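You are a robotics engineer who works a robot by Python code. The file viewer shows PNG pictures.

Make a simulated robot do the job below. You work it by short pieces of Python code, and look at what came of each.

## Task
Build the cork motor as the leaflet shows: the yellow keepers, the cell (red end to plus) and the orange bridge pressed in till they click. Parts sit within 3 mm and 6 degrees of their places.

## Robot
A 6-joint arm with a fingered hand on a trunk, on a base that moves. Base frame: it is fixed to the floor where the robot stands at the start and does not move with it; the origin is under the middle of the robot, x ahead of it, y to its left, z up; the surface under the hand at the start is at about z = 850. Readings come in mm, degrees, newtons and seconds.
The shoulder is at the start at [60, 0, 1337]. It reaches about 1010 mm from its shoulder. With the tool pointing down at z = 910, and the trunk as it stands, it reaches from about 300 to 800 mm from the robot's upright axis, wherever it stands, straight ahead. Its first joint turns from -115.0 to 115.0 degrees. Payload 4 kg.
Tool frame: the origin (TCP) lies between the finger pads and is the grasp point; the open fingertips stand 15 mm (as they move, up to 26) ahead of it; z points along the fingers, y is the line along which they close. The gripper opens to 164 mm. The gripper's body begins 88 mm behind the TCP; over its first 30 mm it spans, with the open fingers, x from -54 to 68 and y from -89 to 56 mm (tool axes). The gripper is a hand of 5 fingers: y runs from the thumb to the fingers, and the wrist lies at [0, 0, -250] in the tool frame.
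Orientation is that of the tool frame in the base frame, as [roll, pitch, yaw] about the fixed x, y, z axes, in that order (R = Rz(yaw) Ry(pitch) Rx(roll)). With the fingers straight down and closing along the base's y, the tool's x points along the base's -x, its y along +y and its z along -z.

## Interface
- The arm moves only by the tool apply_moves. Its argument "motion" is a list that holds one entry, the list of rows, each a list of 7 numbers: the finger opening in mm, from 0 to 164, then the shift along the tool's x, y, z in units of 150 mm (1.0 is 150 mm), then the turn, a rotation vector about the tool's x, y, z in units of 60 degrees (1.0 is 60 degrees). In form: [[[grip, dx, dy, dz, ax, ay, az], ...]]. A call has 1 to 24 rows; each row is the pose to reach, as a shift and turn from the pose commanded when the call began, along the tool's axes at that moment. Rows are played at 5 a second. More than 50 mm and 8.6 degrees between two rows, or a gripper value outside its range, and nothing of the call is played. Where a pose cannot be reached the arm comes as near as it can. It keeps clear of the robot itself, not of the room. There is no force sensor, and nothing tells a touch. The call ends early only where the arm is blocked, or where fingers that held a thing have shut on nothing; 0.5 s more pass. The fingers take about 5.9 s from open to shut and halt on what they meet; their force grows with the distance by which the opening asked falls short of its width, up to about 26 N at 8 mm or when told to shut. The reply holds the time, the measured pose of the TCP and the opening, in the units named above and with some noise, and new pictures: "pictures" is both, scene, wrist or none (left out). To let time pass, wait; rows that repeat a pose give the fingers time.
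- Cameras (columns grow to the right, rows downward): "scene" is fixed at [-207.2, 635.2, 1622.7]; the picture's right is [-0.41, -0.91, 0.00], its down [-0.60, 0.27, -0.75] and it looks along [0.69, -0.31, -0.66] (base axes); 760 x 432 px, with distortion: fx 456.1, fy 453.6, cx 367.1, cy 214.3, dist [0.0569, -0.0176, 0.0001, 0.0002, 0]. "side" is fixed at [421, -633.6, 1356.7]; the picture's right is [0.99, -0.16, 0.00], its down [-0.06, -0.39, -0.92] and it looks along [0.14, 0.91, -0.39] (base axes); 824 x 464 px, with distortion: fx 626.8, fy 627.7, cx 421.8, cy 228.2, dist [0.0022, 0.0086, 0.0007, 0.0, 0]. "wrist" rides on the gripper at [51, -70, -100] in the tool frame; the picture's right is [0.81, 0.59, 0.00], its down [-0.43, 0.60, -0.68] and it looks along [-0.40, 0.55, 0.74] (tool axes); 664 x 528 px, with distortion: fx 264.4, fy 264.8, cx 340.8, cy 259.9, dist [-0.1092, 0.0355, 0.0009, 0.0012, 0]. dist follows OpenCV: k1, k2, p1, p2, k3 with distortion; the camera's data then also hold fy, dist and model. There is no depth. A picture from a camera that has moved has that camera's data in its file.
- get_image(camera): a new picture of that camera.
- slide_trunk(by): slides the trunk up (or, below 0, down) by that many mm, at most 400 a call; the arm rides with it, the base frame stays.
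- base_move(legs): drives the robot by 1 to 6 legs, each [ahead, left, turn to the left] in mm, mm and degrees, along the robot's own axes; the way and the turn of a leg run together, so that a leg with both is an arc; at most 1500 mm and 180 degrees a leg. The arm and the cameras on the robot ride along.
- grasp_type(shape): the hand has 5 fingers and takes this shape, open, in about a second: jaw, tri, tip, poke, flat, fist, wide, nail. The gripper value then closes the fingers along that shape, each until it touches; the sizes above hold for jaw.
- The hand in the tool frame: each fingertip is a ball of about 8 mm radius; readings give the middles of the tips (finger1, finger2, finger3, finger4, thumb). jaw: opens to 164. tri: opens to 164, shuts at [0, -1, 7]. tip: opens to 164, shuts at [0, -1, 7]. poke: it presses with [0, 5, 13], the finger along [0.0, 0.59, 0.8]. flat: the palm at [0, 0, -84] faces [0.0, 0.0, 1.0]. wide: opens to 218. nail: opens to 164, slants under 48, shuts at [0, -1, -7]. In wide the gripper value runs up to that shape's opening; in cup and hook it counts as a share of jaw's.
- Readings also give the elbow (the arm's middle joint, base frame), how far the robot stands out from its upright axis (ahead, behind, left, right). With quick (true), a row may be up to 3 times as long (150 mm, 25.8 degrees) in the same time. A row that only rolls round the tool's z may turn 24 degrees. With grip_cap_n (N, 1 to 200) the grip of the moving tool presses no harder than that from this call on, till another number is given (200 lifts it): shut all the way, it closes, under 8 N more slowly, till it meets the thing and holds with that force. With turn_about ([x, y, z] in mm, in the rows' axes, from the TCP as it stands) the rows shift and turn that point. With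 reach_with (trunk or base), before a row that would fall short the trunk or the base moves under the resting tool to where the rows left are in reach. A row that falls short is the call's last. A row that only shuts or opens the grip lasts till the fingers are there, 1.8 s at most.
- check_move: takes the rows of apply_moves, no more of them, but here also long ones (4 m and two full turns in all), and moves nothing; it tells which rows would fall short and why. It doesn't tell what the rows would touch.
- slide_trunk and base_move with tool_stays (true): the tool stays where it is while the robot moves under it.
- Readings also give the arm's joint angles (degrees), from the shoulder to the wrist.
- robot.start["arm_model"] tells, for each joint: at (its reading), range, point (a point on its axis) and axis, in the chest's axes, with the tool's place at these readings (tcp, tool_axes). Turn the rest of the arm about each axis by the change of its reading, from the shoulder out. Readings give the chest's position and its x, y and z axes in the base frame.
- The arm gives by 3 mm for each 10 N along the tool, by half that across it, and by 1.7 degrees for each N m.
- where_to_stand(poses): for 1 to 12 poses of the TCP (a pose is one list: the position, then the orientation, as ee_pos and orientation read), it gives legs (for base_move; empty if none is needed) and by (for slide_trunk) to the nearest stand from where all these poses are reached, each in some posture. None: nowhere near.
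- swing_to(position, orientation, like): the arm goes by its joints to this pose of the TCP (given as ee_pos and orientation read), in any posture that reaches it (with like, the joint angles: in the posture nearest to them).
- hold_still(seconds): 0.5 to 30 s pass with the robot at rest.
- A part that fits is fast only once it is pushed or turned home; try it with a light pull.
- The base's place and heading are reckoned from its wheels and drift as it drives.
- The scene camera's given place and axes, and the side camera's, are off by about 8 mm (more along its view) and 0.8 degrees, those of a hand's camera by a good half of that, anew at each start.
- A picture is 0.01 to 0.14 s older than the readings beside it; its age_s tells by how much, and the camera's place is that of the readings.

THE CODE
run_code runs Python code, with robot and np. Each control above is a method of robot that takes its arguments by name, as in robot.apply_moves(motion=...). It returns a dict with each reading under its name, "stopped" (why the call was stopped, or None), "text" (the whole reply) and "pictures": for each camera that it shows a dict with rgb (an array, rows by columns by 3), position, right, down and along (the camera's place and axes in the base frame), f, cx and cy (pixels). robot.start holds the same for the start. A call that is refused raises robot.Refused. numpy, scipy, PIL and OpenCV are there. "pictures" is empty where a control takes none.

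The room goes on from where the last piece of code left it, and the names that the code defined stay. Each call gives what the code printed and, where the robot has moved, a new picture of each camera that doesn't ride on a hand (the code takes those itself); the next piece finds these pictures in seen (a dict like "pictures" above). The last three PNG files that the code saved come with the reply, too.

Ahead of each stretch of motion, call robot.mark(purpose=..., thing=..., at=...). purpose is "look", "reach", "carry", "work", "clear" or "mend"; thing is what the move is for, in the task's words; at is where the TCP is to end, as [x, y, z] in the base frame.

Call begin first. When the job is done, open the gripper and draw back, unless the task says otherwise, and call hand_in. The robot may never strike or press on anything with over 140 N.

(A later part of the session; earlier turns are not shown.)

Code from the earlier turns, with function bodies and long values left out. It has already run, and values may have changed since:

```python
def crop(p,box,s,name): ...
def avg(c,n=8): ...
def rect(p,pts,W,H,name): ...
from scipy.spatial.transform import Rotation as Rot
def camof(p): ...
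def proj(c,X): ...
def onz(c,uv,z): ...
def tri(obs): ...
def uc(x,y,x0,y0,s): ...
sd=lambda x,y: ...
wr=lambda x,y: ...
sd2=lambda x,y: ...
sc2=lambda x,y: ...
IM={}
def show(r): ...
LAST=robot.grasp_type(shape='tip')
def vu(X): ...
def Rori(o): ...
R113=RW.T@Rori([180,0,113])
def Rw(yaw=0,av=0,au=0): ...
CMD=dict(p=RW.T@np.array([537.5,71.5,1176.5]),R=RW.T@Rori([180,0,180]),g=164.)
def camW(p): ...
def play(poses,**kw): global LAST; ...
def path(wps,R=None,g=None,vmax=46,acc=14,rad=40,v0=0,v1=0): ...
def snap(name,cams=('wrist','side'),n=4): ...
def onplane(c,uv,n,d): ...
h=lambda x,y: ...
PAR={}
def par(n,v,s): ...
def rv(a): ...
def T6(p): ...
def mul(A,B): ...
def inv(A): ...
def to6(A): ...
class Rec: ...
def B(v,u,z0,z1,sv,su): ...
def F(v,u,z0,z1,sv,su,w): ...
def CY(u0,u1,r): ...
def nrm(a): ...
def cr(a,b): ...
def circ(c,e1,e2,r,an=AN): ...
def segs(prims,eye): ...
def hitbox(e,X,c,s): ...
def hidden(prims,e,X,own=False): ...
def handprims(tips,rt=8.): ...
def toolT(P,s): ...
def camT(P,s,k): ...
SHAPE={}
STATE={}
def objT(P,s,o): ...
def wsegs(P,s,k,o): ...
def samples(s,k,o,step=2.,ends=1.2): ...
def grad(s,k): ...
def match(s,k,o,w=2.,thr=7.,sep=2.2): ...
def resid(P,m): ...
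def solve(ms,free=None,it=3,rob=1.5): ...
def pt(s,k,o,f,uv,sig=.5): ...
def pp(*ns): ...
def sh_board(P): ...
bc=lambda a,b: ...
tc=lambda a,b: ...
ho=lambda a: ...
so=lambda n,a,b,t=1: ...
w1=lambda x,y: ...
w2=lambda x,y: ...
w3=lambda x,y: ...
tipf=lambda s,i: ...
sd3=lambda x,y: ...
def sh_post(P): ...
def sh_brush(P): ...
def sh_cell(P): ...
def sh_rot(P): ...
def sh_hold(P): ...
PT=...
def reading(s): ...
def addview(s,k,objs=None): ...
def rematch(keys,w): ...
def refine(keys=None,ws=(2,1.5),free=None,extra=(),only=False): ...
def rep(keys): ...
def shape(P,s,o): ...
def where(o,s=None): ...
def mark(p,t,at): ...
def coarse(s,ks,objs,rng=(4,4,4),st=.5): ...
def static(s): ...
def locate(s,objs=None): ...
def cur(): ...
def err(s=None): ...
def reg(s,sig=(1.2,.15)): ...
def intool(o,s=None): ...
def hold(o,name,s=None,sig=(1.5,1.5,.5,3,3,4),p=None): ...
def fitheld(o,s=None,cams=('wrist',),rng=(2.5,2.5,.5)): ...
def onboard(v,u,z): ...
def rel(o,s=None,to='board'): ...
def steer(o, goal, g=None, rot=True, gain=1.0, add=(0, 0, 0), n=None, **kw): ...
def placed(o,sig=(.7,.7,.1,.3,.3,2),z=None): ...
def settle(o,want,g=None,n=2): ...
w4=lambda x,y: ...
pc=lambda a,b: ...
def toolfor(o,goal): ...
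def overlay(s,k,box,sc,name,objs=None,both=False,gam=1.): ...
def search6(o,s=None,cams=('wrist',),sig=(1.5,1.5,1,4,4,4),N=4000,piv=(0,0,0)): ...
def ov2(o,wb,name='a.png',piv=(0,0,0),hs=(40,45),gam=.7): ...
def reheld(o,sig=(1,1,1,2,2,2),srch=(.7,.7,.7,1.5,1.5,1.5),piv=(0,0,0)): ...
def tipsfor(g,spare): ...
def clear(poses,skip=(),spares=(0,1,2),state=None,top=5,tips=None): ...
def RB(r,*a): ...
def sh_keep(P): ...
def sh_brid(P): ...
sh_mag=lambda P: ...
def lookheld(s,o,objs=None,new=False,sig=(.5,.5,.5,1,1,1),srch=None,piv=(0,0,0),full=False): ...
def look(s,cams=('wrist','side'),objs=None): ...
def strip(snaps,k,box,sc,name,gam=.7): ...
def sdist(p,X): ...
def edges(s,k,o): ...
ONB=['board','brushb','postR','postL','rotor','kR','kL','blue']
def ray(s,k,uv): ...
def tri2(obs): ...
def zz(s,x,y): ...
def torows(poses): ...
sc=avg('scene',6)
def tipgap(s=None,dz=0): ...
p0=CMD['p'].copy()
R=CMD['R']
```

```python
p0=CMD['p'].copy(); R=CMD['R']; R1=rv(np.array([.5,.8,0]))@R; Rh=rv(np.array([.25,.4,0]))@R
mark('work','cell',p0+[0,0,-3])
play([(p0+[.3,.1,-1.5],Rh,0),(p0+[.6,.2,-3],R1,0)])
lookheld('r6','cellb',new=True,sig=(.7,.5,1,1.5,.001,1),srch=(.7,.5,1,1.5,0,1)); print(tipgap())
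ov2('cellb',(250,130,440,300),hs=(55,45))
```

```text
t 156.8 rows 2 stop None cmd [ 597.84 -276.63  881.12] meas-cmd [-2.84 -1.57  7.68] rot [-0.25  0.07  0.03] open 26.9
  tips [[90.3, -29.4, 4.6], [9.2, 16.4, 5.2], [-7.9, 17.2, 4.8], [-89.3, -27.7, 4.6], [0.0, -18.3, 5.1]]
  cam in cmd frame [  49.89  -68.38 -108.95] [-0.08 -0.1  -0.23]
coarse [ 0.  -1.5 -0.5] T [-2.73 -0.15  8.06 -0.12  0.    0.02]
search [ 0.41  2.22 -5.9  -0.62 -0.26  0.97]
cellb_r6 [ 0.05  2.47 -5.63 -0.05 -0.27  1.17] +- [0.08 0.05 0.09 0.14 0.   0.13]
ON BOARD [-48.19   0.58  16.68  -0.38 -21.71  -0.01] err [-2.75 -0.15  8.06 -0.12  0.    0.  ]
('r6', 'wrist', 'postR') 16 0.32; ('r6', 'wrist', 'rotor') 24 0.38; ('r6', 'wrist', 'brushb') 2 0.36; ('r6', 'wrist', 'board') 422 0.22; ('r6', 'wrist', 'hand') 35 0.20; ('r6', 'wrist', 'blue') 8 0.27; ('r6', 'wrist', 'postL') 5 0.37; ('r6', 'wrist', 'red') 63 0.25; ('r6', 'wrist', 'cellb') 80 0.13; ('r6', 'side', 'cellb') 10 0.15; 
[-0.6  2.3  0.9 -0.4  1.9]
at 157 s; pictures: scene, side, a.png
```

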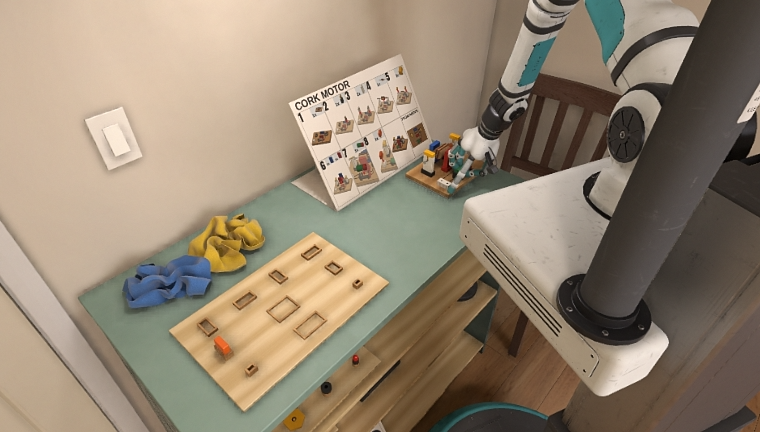

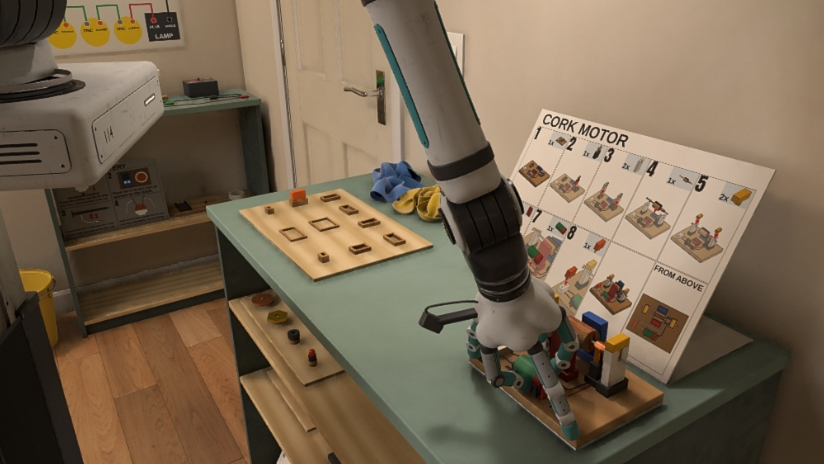

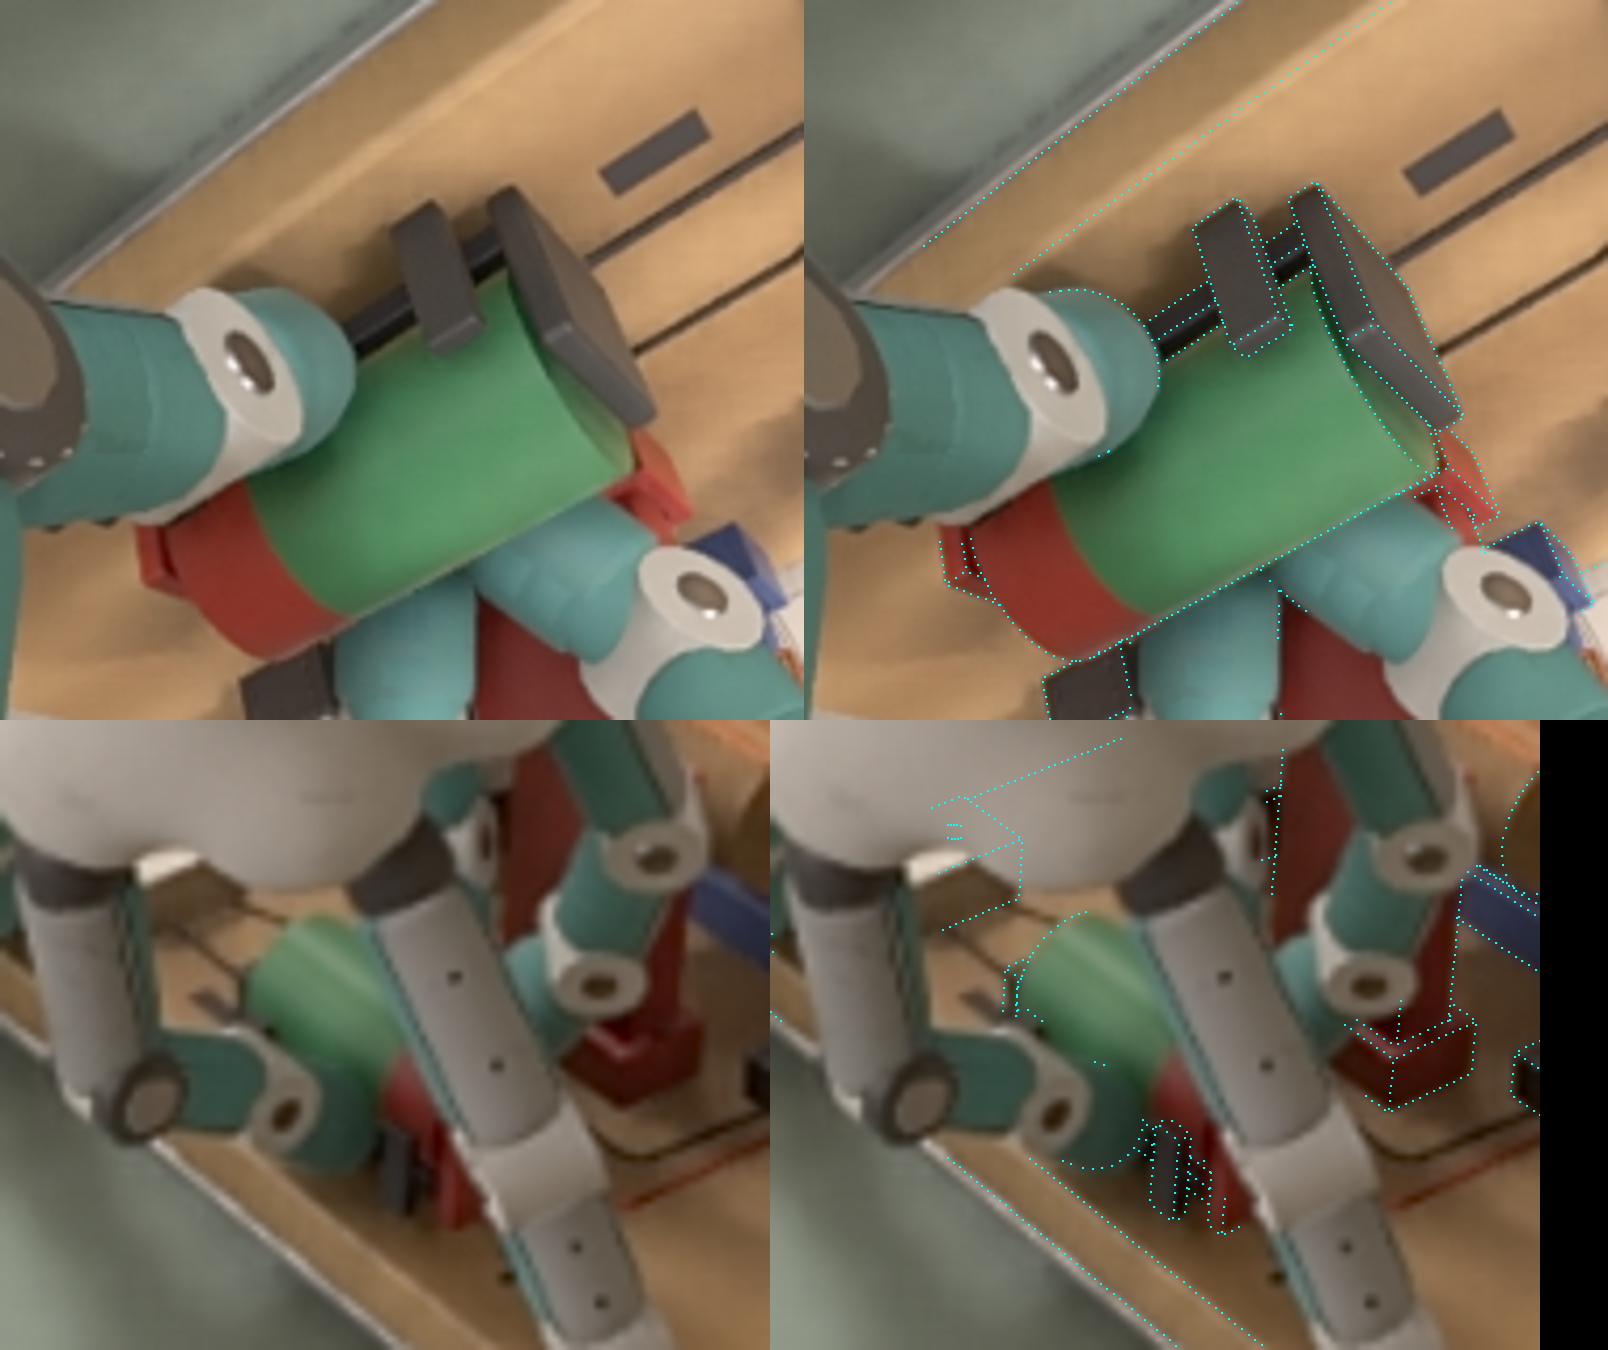

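```python
p0=CMD['p'].copy(); R=CMD['R']; d=np.array([-1.7,-.3,9.8])
mark('work','cell',p0+d)
play([(p0+d*f,R,0) for f in (.4,.75,1)])
lookheld('r7','cellb',new=True,sig=(.7,.5,1,1.5,.001,1),srch=(.7,.5,1,1.5,0,1)); print(tipgap())
ov2('cellb',(250,130,440,300),hs=(55,45)); strip(['r6','r7'],'side',(460,290,670,455),4,'b.png')
```

```text
t 157.7 rows 3 stop None cmd [ 596.14 -276.93  890.92] meas-cmd [-0.7  -1.25 -0.92] rot [-0.04  0.27 -0.07] open 26.3
  tips [[90.3, -29.4, 4.6], [9.2, 16.4, 5.2], [-7.2, 17.8, 6.4], [-90.3, -29.0, 5.3], [-0.1, -18.9, 6.9]]
  cam in cmd frame [ 49.38 -69.79 -99.84] [ 0.15 -0.2  -0.02]
coarse [ 0.5 -1.5 -0.5] T [-0.99  0.16 -0.52 -0.04  0.29 -0.05]
search [-0.23  2.43 -6.85 -0.11 -0.27  1.52]
cellb_r7 [-0.48  2.51 -6.68  0.14 -0.27  1.28] +- [0.07 0.05 0.09 0.14 0.   0.13]
ON BOARD [-48.27   0.65  16.72  -0.14 -21.43   0.06] err [-1.    0.17 -0.53 -0.03  0.29 -0.05]
('r7', 'wrist', 'postR') 17 0.47; ('r7', 'wrist', 'rotor') 24 0.46; ('r7', 'wrist', 'board') 431 0.21; ('r7', 'wrist', 'hand') 38 0.34; ('r7', 'wrist', 'blue') 8 0.18; ('r7', 'wrist', 'postL') 6 0.40; ('r7', 'wrist', 'red') 60 0.29; ('r7', 'wrist', 'cellb') 80 0.13; ('r7', 'side', 'cellb') 11 0.10; 
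[0.4 3.  0.7 0.1 1.8]
at 158 s; pictures: scene, side, a.png, b.png
```

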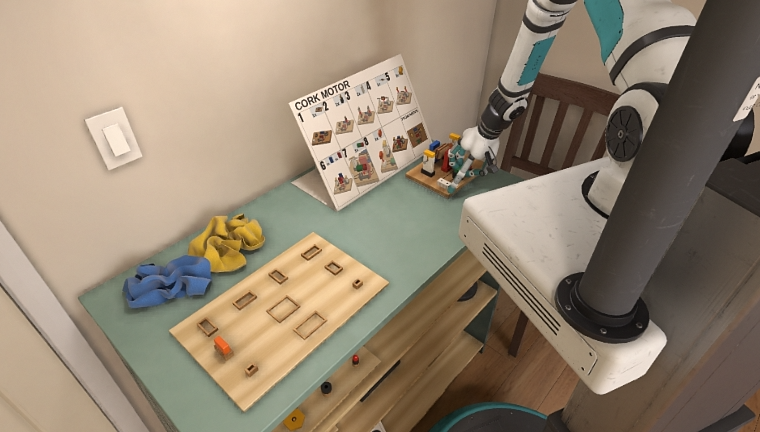

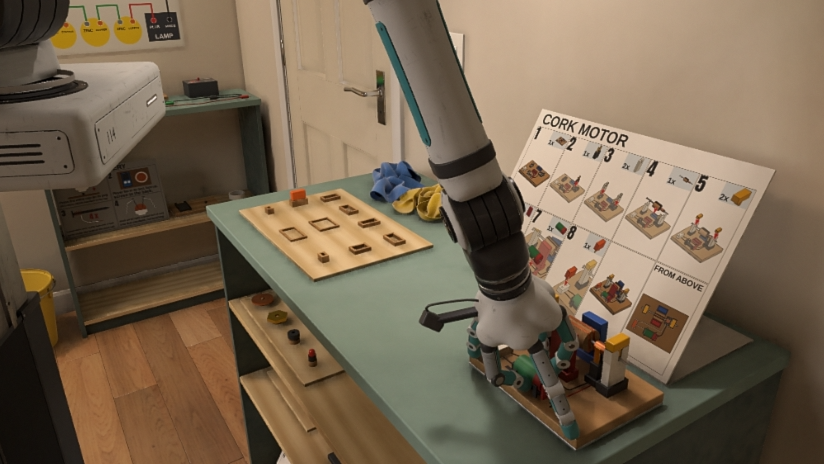

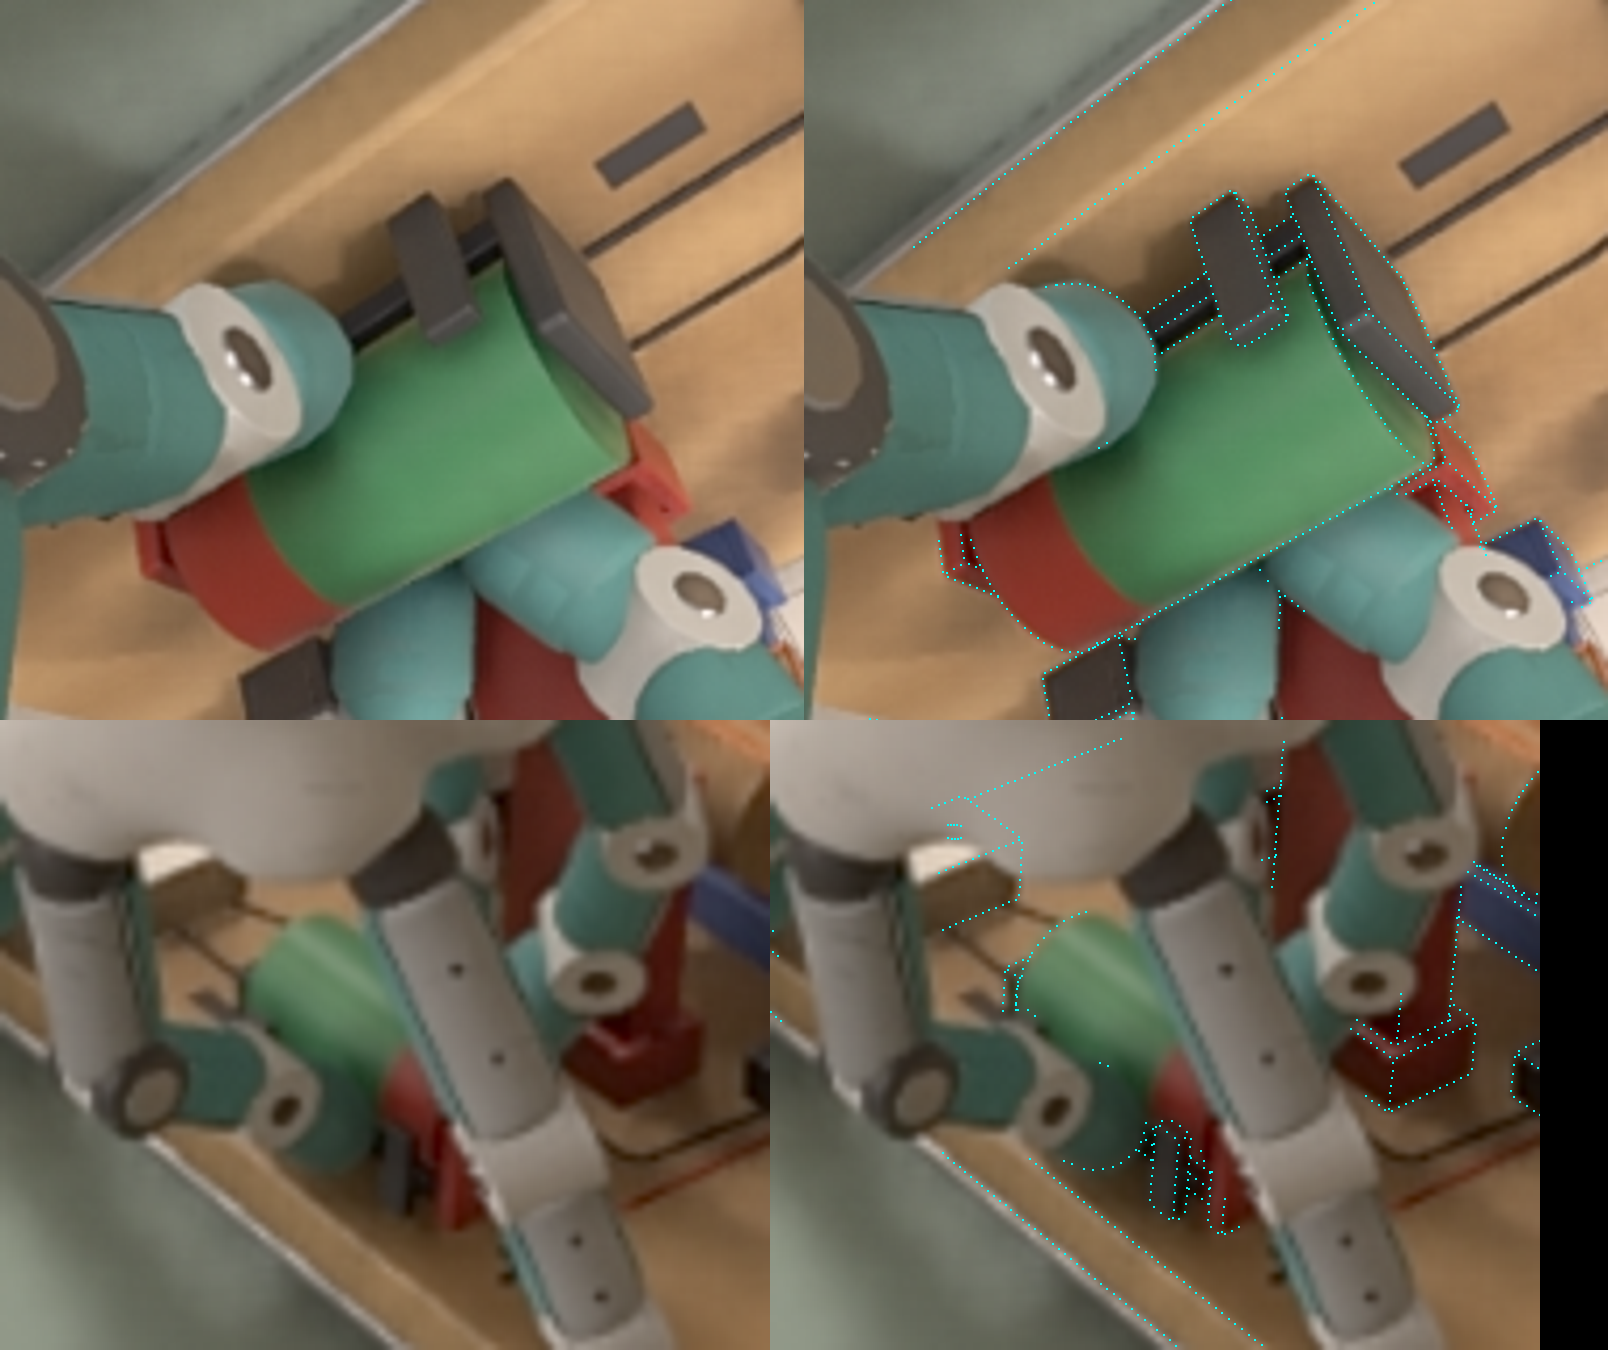

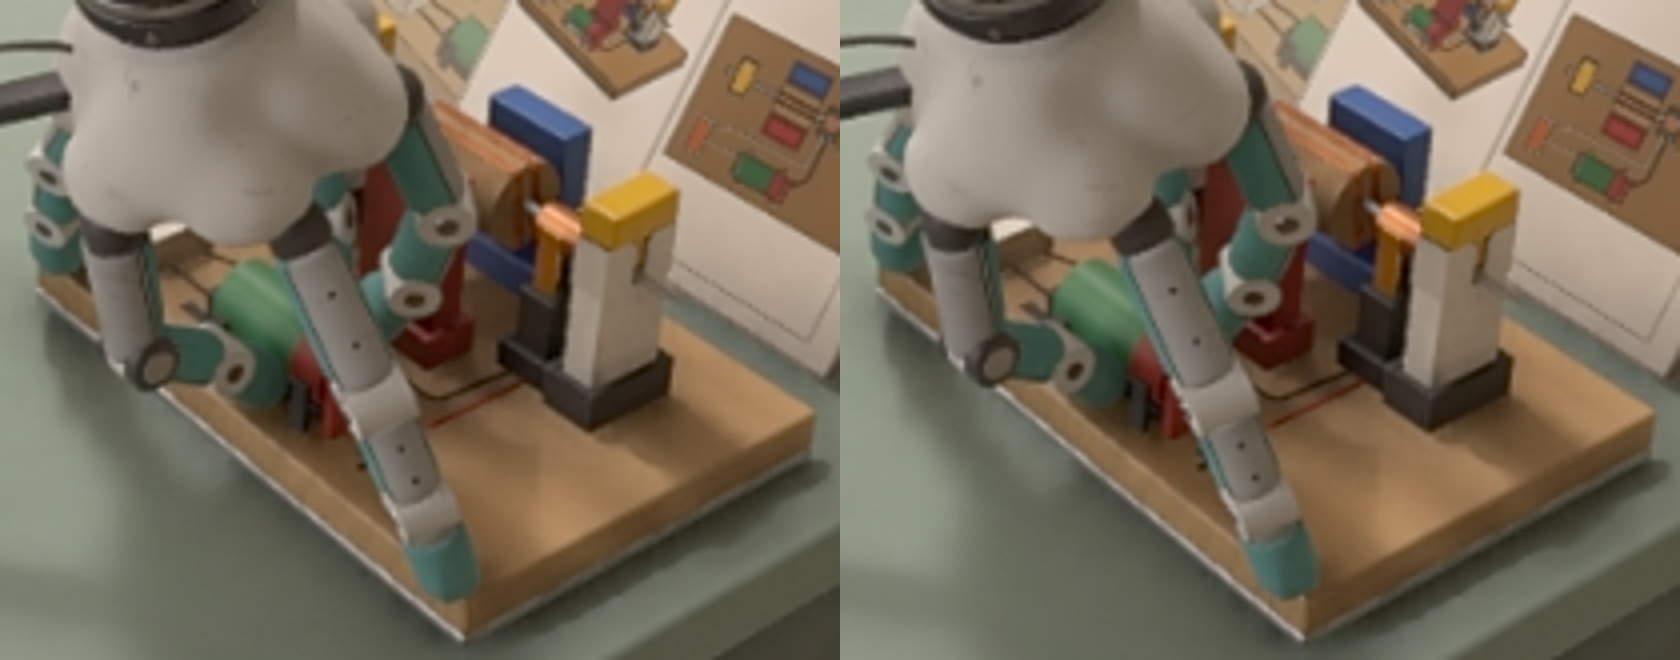

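```python
p0=CMD['p'].copy(); R=CMD['R']; d=np.array([-.3,0,1.6])
mark('work','cell',p0+d)
play([(p0+d,R,0)])
lookheld('r8','cellb',new=True,sig=(.7,.5,1,1.5,.001,1),srch=(.7,.5,1,1.5,0,1)); print(tipgap())
strip(['r6','r7','r8'],'wrist',(270,150,420,300),3.6,'a.png'); strip(['r6','r8'],'side',(460,290,670,455),4,'b.png')
```

```text
t 158.0 rows 1 stop None cmd [ 595.84 -276.93  892.52] meas-cmd [-0.45 -1.12 -2.32] rot [-0.04  0.27 -0.07] open 26.2
  tips [[90.3, -29.4, 4.6], [9.2, 16.4, 5.2], [-7.2, 17.8, 6.4], [-90.3, -29.0, 5.3], [-0.1, -18.9, 6.9]]
  cam in cmd frame [ 49.59 -70.08 -98.34] [ 0.11 -0.25 -0.01]
coarse [ 0.5 -1.  -0.5] T [-0.82  0.21 -2.02  0.01  0.18 -0.11]
search [-0.19  2.34 -7.01 -0.13 -0.27  1.59]
cellb_r8 [-0.53  2.48 -6.78  0.18 -0.27  1.31] +- [0.07 0.05 0.09 0.14 0.   0.12]
ON BOARD [-48.32   0.69  16.75  -0.12 -21.5    0.07] err [-0.75  0.24 -2.   -0.04  0.22 -0.09]
('r8', 'wrist', 'postR') 17 0.42; ('r8', 'wrist', 'rotor') 25 0.26; ('r8', 'wrist', 'board') 432 0.19; ('r8', 'wrist', 'hand') 36 0.26; ('r8', 'wrist', 'blue') 8 0.31; ('r8', 'wrist', 'postL') 6 0.38; ('r8', 'wrist', 'red') 63 0.28; ('r8', 'wrist', 'cellb') 80 0.14; ('r8', 'side', 'cellb') 11 0.16; 
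[0.5 3.2 0.9 0.2 1.8]
at 158 s; pictures: scene, side, a.png, b.png
```

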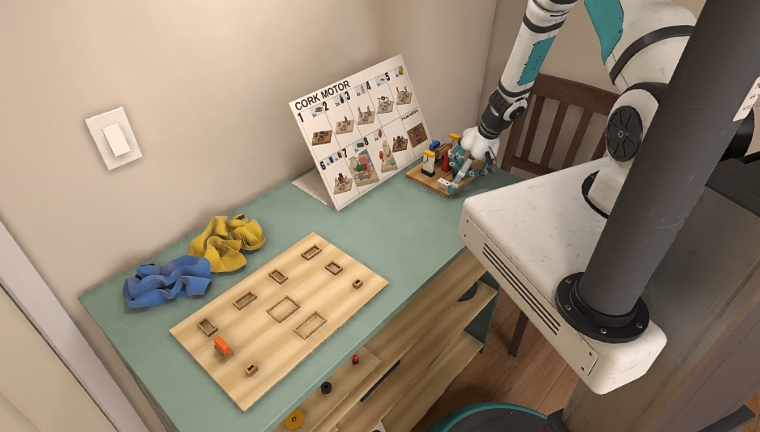

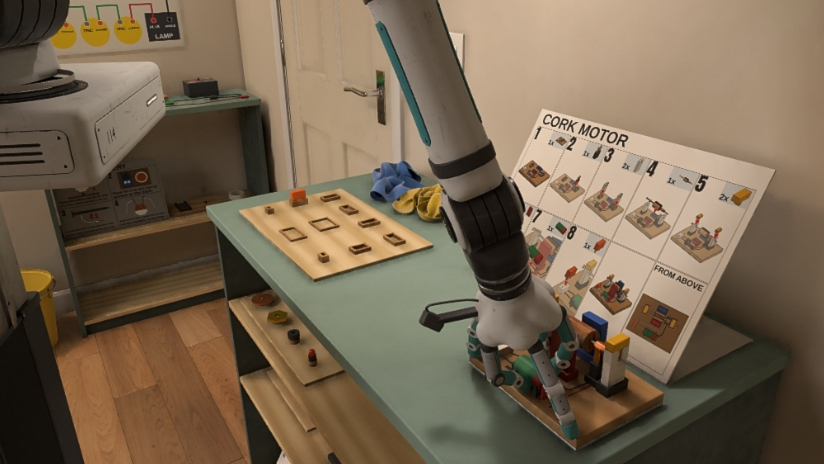

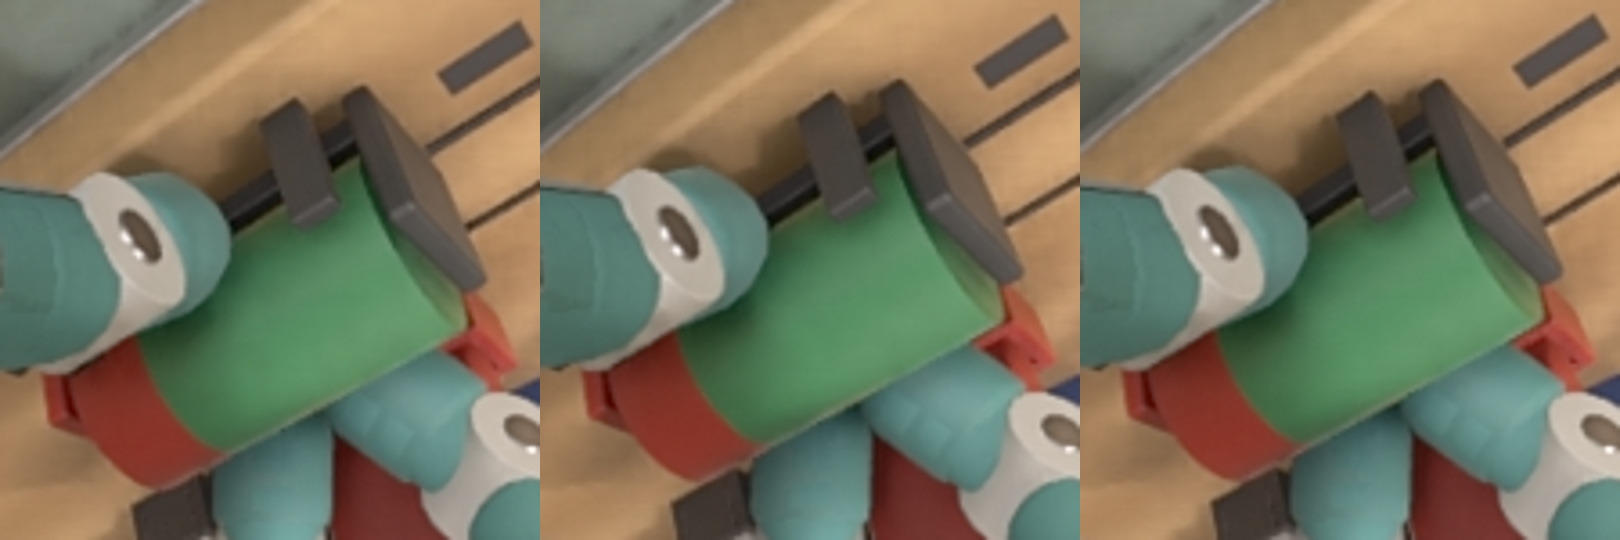

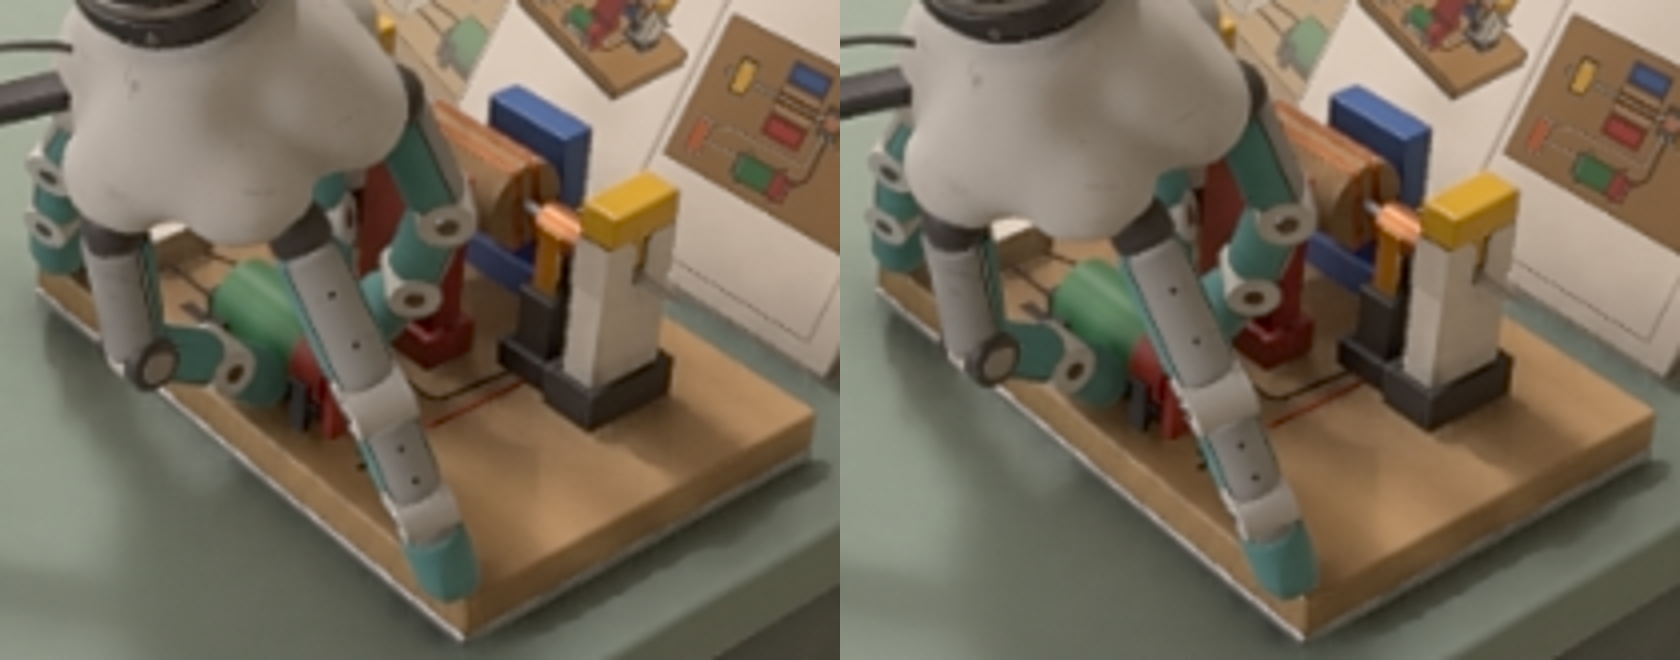

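```python
placed('cellb',sig=(.5,.5,.7,1,.001,1)); ONB.append('cellb')
Rt_,tt_=toolT(PAR,'r8')
for g in (32,34,36,38): print(g,clear([(tt_+[0,0,2],Rt_,g)],spares=(1,2)))
b=where('bridge'); print(b, LAST.get('joints'), [k for k in LAST if k not in('pictures','text')])
wb=onboard(PAR['white'][0],PAR['white'][1],13.5)
for yaw in (90,-90):
    R=Rw(yaw+.73); p=wb+(R@R113.T)@np.array([1.5,0,17.5]); print(yaw,clear([(p,R,14),(p,R,26)],skip=('bridge',)))
    R=Rw(yaw+b[5]); p=b[:3]+(R@R113.T)@np.array([1.5,0,17.5]); print(yaw,clear([(p,R,14),(p,R,30)],skip=('bridge',)))
Rg=Rw(-90+b[5]); pg=b[:3]+(Rg@R113.T)@np.array([1.5,0,17.5])
rows=path([CMD['p']+[-22,0,62],[pg[0]+2.5,pg[1]+1,955],pg+[2.5,1,17]],R=Rg,g=30,rad=28,acc=13,vmax=48.5)
print(len(rows)); print(robot.check_move(motion=torows(rows))['text'][:600])
print([(j['at'],j['range']) for j in robot.start['arm_model']['joints']] if 'joints' in robot.start['arm_model'] else robot.start['arm_model'])
for s in ('q1','i2','k2','j3'): print(s,[IM[s]['r'][k] for k in IM[s]['r'] if 'joint' in k])
```

```text
32 [('cellb', (-1.2, 'f3', 2)), ('board', (0.5, 'f3', 2)), ('red', (4.2, 'f2', 1)), ('table', (15.1, 'f4', 2)), ('rotor', (22.3, 'f2', 1))]
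34 [('cellb', (-0.4, 'f3', 2)), ('board', (1.0, 'f3', 2)), ('red', (3.8, 'f2', 1)), ('table', (15.1, 'f4', 2)), ('rotor', (21.7, 'f2', 1))]
36 [('cellb', (0.4, 'f3', 2)), ('board', (0.8, 'th', 2)), ('red', (3.4, 'f2', 1)), ('table', (15.1, 'th', 2)), ('rotor', (21.1, 'f2', 1))]
38 [('board', (0.4, 'th', 2)), ('cellb', (1.2, 'f3', 2)), ('red', (3.1, 'f2', 1)), ('table', (14.7, 'th', 2)), ('rotor', (20.4, 'f2', 1))]
[597.2  505.48 871.64   0.    -0.14   1.72] None ['stopped', 't', 'ee_pos', 'orientation', 'opening', 'shape', 'fingertips', 'joint angles', 'elbow', "joints allow a turn about the tool's z of", 'trunk travel left (down, up)', 'robot x, y, heading', 'stands out', 'chest position', 'chest axes']
90 [('kL', (-10.0, 'f4', 1)), ('postL', (-8.0, 'f4', 1)), ('rotor', (-1.1, 'f4', 1)), ('board', (2.9, 'th', 2)), ('cellb', (14.3, 'th', 1))]
90 [('hold', (2.2, 'f3', 2)), ('tray', (16.4, 'f3', 2)), ('table', (20.6, 'f2', 2)), ('board', (615.8, 'th', 0)), ('rotor', (633.7, 'th', 0))]
-90 [('board', (2.9, 'th', 2)), ('red', (5.0, 'f2', 0)), ('rotor', (13.4, 'f1', 1)), ('cellb', (14.0, 'f3', 1)), ('kL', (19.0, 'f2', 0))]
-90 [('hold', (2.1, 'th', 2)), ('tray', (16.4, 'f2', 2)), ('table', (20.6, 'f2', 2)), ('board', (626.1, 'f3', 0)), ('rotor', (642.8, 'f2', 0))]
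22
would fall short: row 16, 17, 18, 19, 20, 21, 22 (row 16: joint 4 at its end (1 is at the shoulder); short by 13.0 mm and 3.0 degrees; another posture of the arm reaches the last pose; with reach_with the robot looks for a place from which the rows are in reach)
fingertips at the last pose, as now bent (base frame): [[422.0, 761.0, 901.0], [369.0, 686.0, 901.0], [352.0, 679.0, 900.0], [259.0, 686.0, 901.0], [345.0, 715.0, 900.0]]
{'at': [4.51, 13.96, 0.0, 118.32, -0.01, 47.73, -94.51], 'range': [[-112.0, 112.0], [-18.0, 155.0], [0.0, 0.0], [2.0, 147.0], [-164.0, 164.0], [-81.0, 81.0], [-172.0, 172.0]], 'point': [[58.6, -0.9, -99.6], [58.5, -1.0, 0.4], [83.8, -3.1, 103.1], [180.6, -10.9, 333.5], [302.2, -20.4, 275.4], [505.2, -36.3, 90.7], [505.3, -36.2, 20.7]], 'axis': [[0.0012, 0.0007, -1.0], [0.0786, 0.9969, 0.0008], [0.0, 0.0, 0.0], [0.0786, 0.9969, 0.0008], [0.7384, -0.0577, -0.6719], [0.0785, 0.9969, 0.0008], [0.0011, 0.0007, -1.0]], 'slides': [False, False, False, False, False, False, False], 'tcp': [505.5, -36.1, -159.3], 'tool_axes': [[-1.0, -0.0001, -0.0011], [-0.0001, 1.0, 0.0007], [0.0011, 0.0007, -1.0]]}
q1 [[-58.7, 55.1, 0.0, 102.8, 0.3, 22.3, 34.0], [140.0, -200.0]]
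i2 [[-43.9, 52.6, 0.0, 114.5, 0.2, 13.0, -70.9], [240.0, -100.0]]
k2 [[-70.1, 64.9, 0.0, 81.8, -0.1, 33.4, -44.5], [210.0, -120.0]]
j3 [[13.3, 72.0, 0.0, 55.6, 2.0, 56.6, -131.5], [300.0, -40.0]]
at 158 s; pictures: scene, side
```

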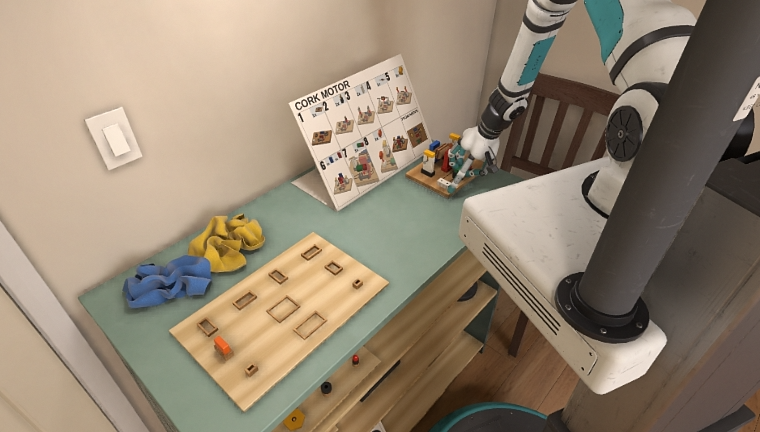

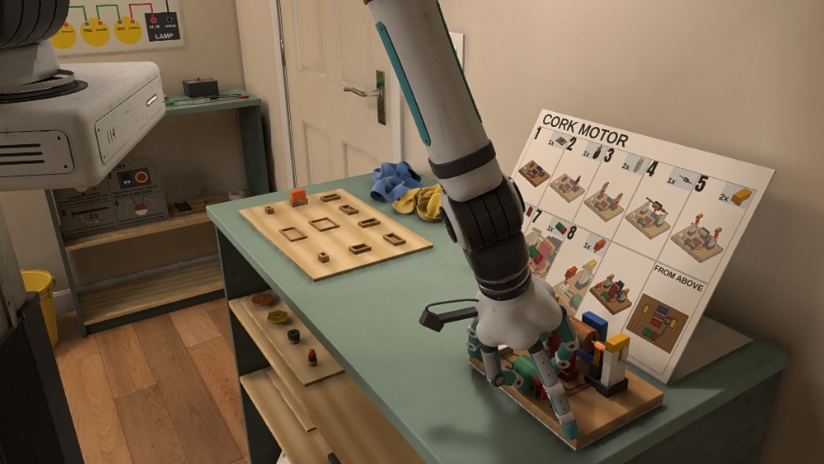

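```python
print(LAST['joint angles'])
save=dict(CMD); CMD['p']=CMD['p']+[0,0,0]
rows0=path([CMD['p']+[-20,0,62],[pg[0]+2.5,pg[1]+1,952],pg+[2.5,1,17]],R=Rg,g=30,rad=28,acc=13,vmax=48.5)
n=len(rows0); R0=CMD['R']; Rup=Rw(.73); tv=Rot.from_matrix(R0@Rup.T).as_rotvec()
sm=lambda x:(lambda y:y*y*(3-2*y))(np.clip(x,0,1))
rows=[]
for i,(p,_,g) in enumerate(rows0):
    ft=sm((i-1)/7); fy=sm((i-2)/(n-4))
    R=Rot.from_rotvec(tv*(1-ft)).as_matrix()@Rw(.73+fy*(-90+b[5]-.73))
    rows.append((p,R,37 if i<2 else 28))
print(max(np.degrees(Rot.from_matrix(a[1]@c_[1].T).magnitude()) for a,c_ in zip(rows,rows[1:])))
print(robot.check_move(motion=torows(rows))['text'][:400])
for i in range(0,9): print(i,np.round(rows[i][0]),clear([rows[i]],top=3))
print(clear(rows[9:]))
```

```text
[18.8, 58.8, 0.0, 99.5, 69.7, 15.0, -108.2]
7.386885704070909
every row is in reach
fingertips at the last pose, as now bent (base frame): [[422.0, 761.0, 901.0], [369.0, 686.0, 901.0], [352.0, 679.0, 900.0], [259.0, 686.0, 901.0], [345.0, 715.0, 900.0]]
0 [ 593. -277.  901.] [('cellb', (4.1, 'f3', 2)), ('red', (4.9, 'f2', 1)), ('board', (6.4, 'f1', 2))]
1 [ 587. -277.  921.] [('red', (14.7, 'f2', 1)), ('cellb', (17.2, 'th', 2)), ('board', (21.6, 'th', 2))]
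2 [ 578. -263.  948.] [('red', (34.3, 'f3', 2)), ('cellb', (40.3, 'th', 2)), ('board', (45.0, 'th', 2))]
3 [ 578. -217.  954.] [('red', (44.1, 'f3', 2)), ('cellb', (50.6, 'f3', 2)), ('kL', (50.8, 'f2', 2))]
4 [ 579. -170.  954.] [('kL', (48.1, 'f3', 1)), ('cellb', (53.9, 'f4', 2)), ('postL', (55.3, 'f3', 1))]
5 [ 581. -124.  954.] [('board', (65.2, 'f4', 2)), ('kL', (68.0, 'f3', 1)), ('cellb', (70.3, 'f4', 2))]
6 [582. -77. 954.] [('board', (76.4, 'f4', 2)), ('table', (83.5, 'f4', 2)), ('kL', (102.3, 'f3', 0))]
7 [583. -30. 954.] [('table', (84.8, 'th', 2)), ('board', (104.3, 'f4', 2)), ('tray', (120.7, 'f1', 2))]
8 [585.  17. 954.] [('table', (85.1, 'f2', 2)), ('tray', (96.5, 'f1', 2)), ('hold', (111.7, 'f1', 2))]
[('bridge', (6.2, 'f2', 2)), ('hold', (20.7, 'th', 2)), ('tray', (33.4, 'f2', 2)), ('table', (37.6, 'f2', 2)), ('leaflet', (151.8, 'f2', 1))]
at 158 s; pictures: scene, side
```

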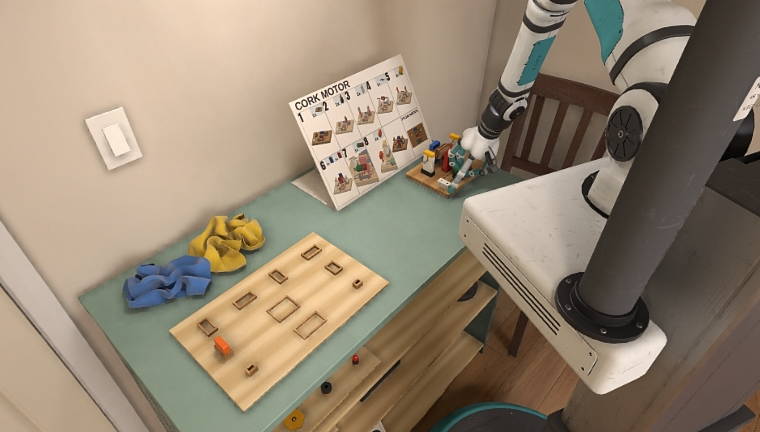

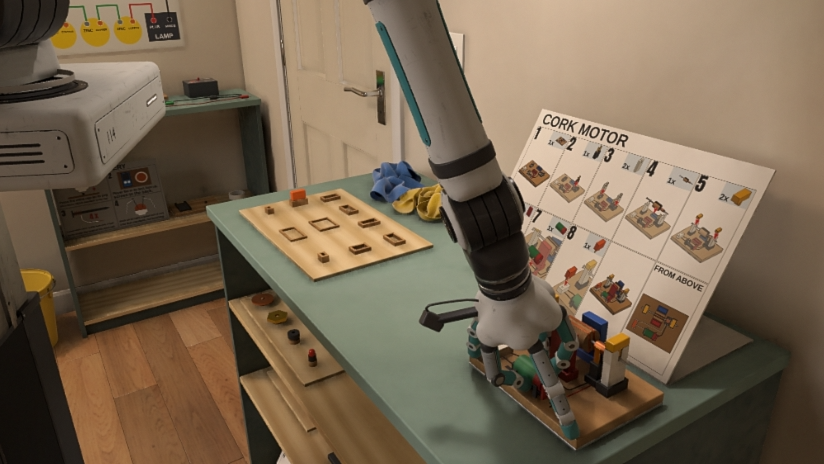

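```python
mark('clear','cell',CMD['p'])
r=play([(CMD['p'],CMD['R'],37)])
assert r['opening']>33, r['opening']
mark('reach','orange bridge',pg); play(rows); print(LAST['joint angles'])
look('s2',objs=['tray','hold','bridge'])
addview('s2','side',ONB+['bridge']); refine([('s2','wrist'),('s2','side')],ws=(2,1.5,1.2),extra=PT)
pp(STATE['cellb'][1]);pp('red_P');pp('bridge0');pp('h_bridge'); print(intool('bridge'),err())
overlay('s2','wrist',(270,130,420,280),5,'a.png',both=True,gam=.8); overlay('s2','side',(460,280,670,450),4,'b.png',both=True,gam=.8)
```

```text
t 159.5 rows 1 stop None cmd [ 595.84 -276.93  892.52] meas-cmd [-0.32 -1.06  0.58] rot [-0.04  0.17 -0.17] open 36.5
  tips [[105.9, -34.9, -5.5], [15.4, 20.9, 7.3], [-14.9, 20.8, 6.2], [-107.2, -34.3, -6.0], [0.1, -25.5, 6.2]]
t 164.6 rows 22 stop None cmd [599.75 504.98 906.14] meas-cmd [-5.83 -0.54  0.56] rot [-0.31  0.19 -0.12] open 27.4
  tips [[111.1, -35.9, -9.8], [13.1, 18.0, 6.3], [-13.1, 16.7, 5.9], [-112.6, -36.1, -10.4], [0.2, -22.1, 7.1]]
[-66.2, 68.4, 0.0, 69.0, -0.2, 42.6, 131.8]
  cam in cmd frame [ 45.32 -71.08 -99.56] [-0.28 -0.21  0.06]
coarse [-1.5 -1.  -0.5] T [-4.24  0.29 -0.05 -0.26 -0.09 -0.03]
cellb_Pr8 [-48.4    0.66  16.48  -0.05 -21.5    0.5 ] +- [0.31 0.33 0.32 0.27 0.   0.25]
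red_P [-1.06 -0.05  0.45  0.27 -0.65  0.56] +- [0.16 0.07 0.07 0.11 0.17 0.26]
bridge0 [ -1.89 149.38  14.29   0.    -0.02  -0.01] +- [0.06 0.07 0.1  0.05 0.05 0.17]
h_bridge [ -1.83 151.03  37.59  19.97  14.3 ] +- [0.05 0.07 0.06 0.08 0.07]
[ -0.31   1.69 -34.64   0.28   0.08  90.05] [-4.28  0.33  0.06 -0.23 -0.02 -0.04]
at 165 s; pictures: scene, side, a.png, b.png
```

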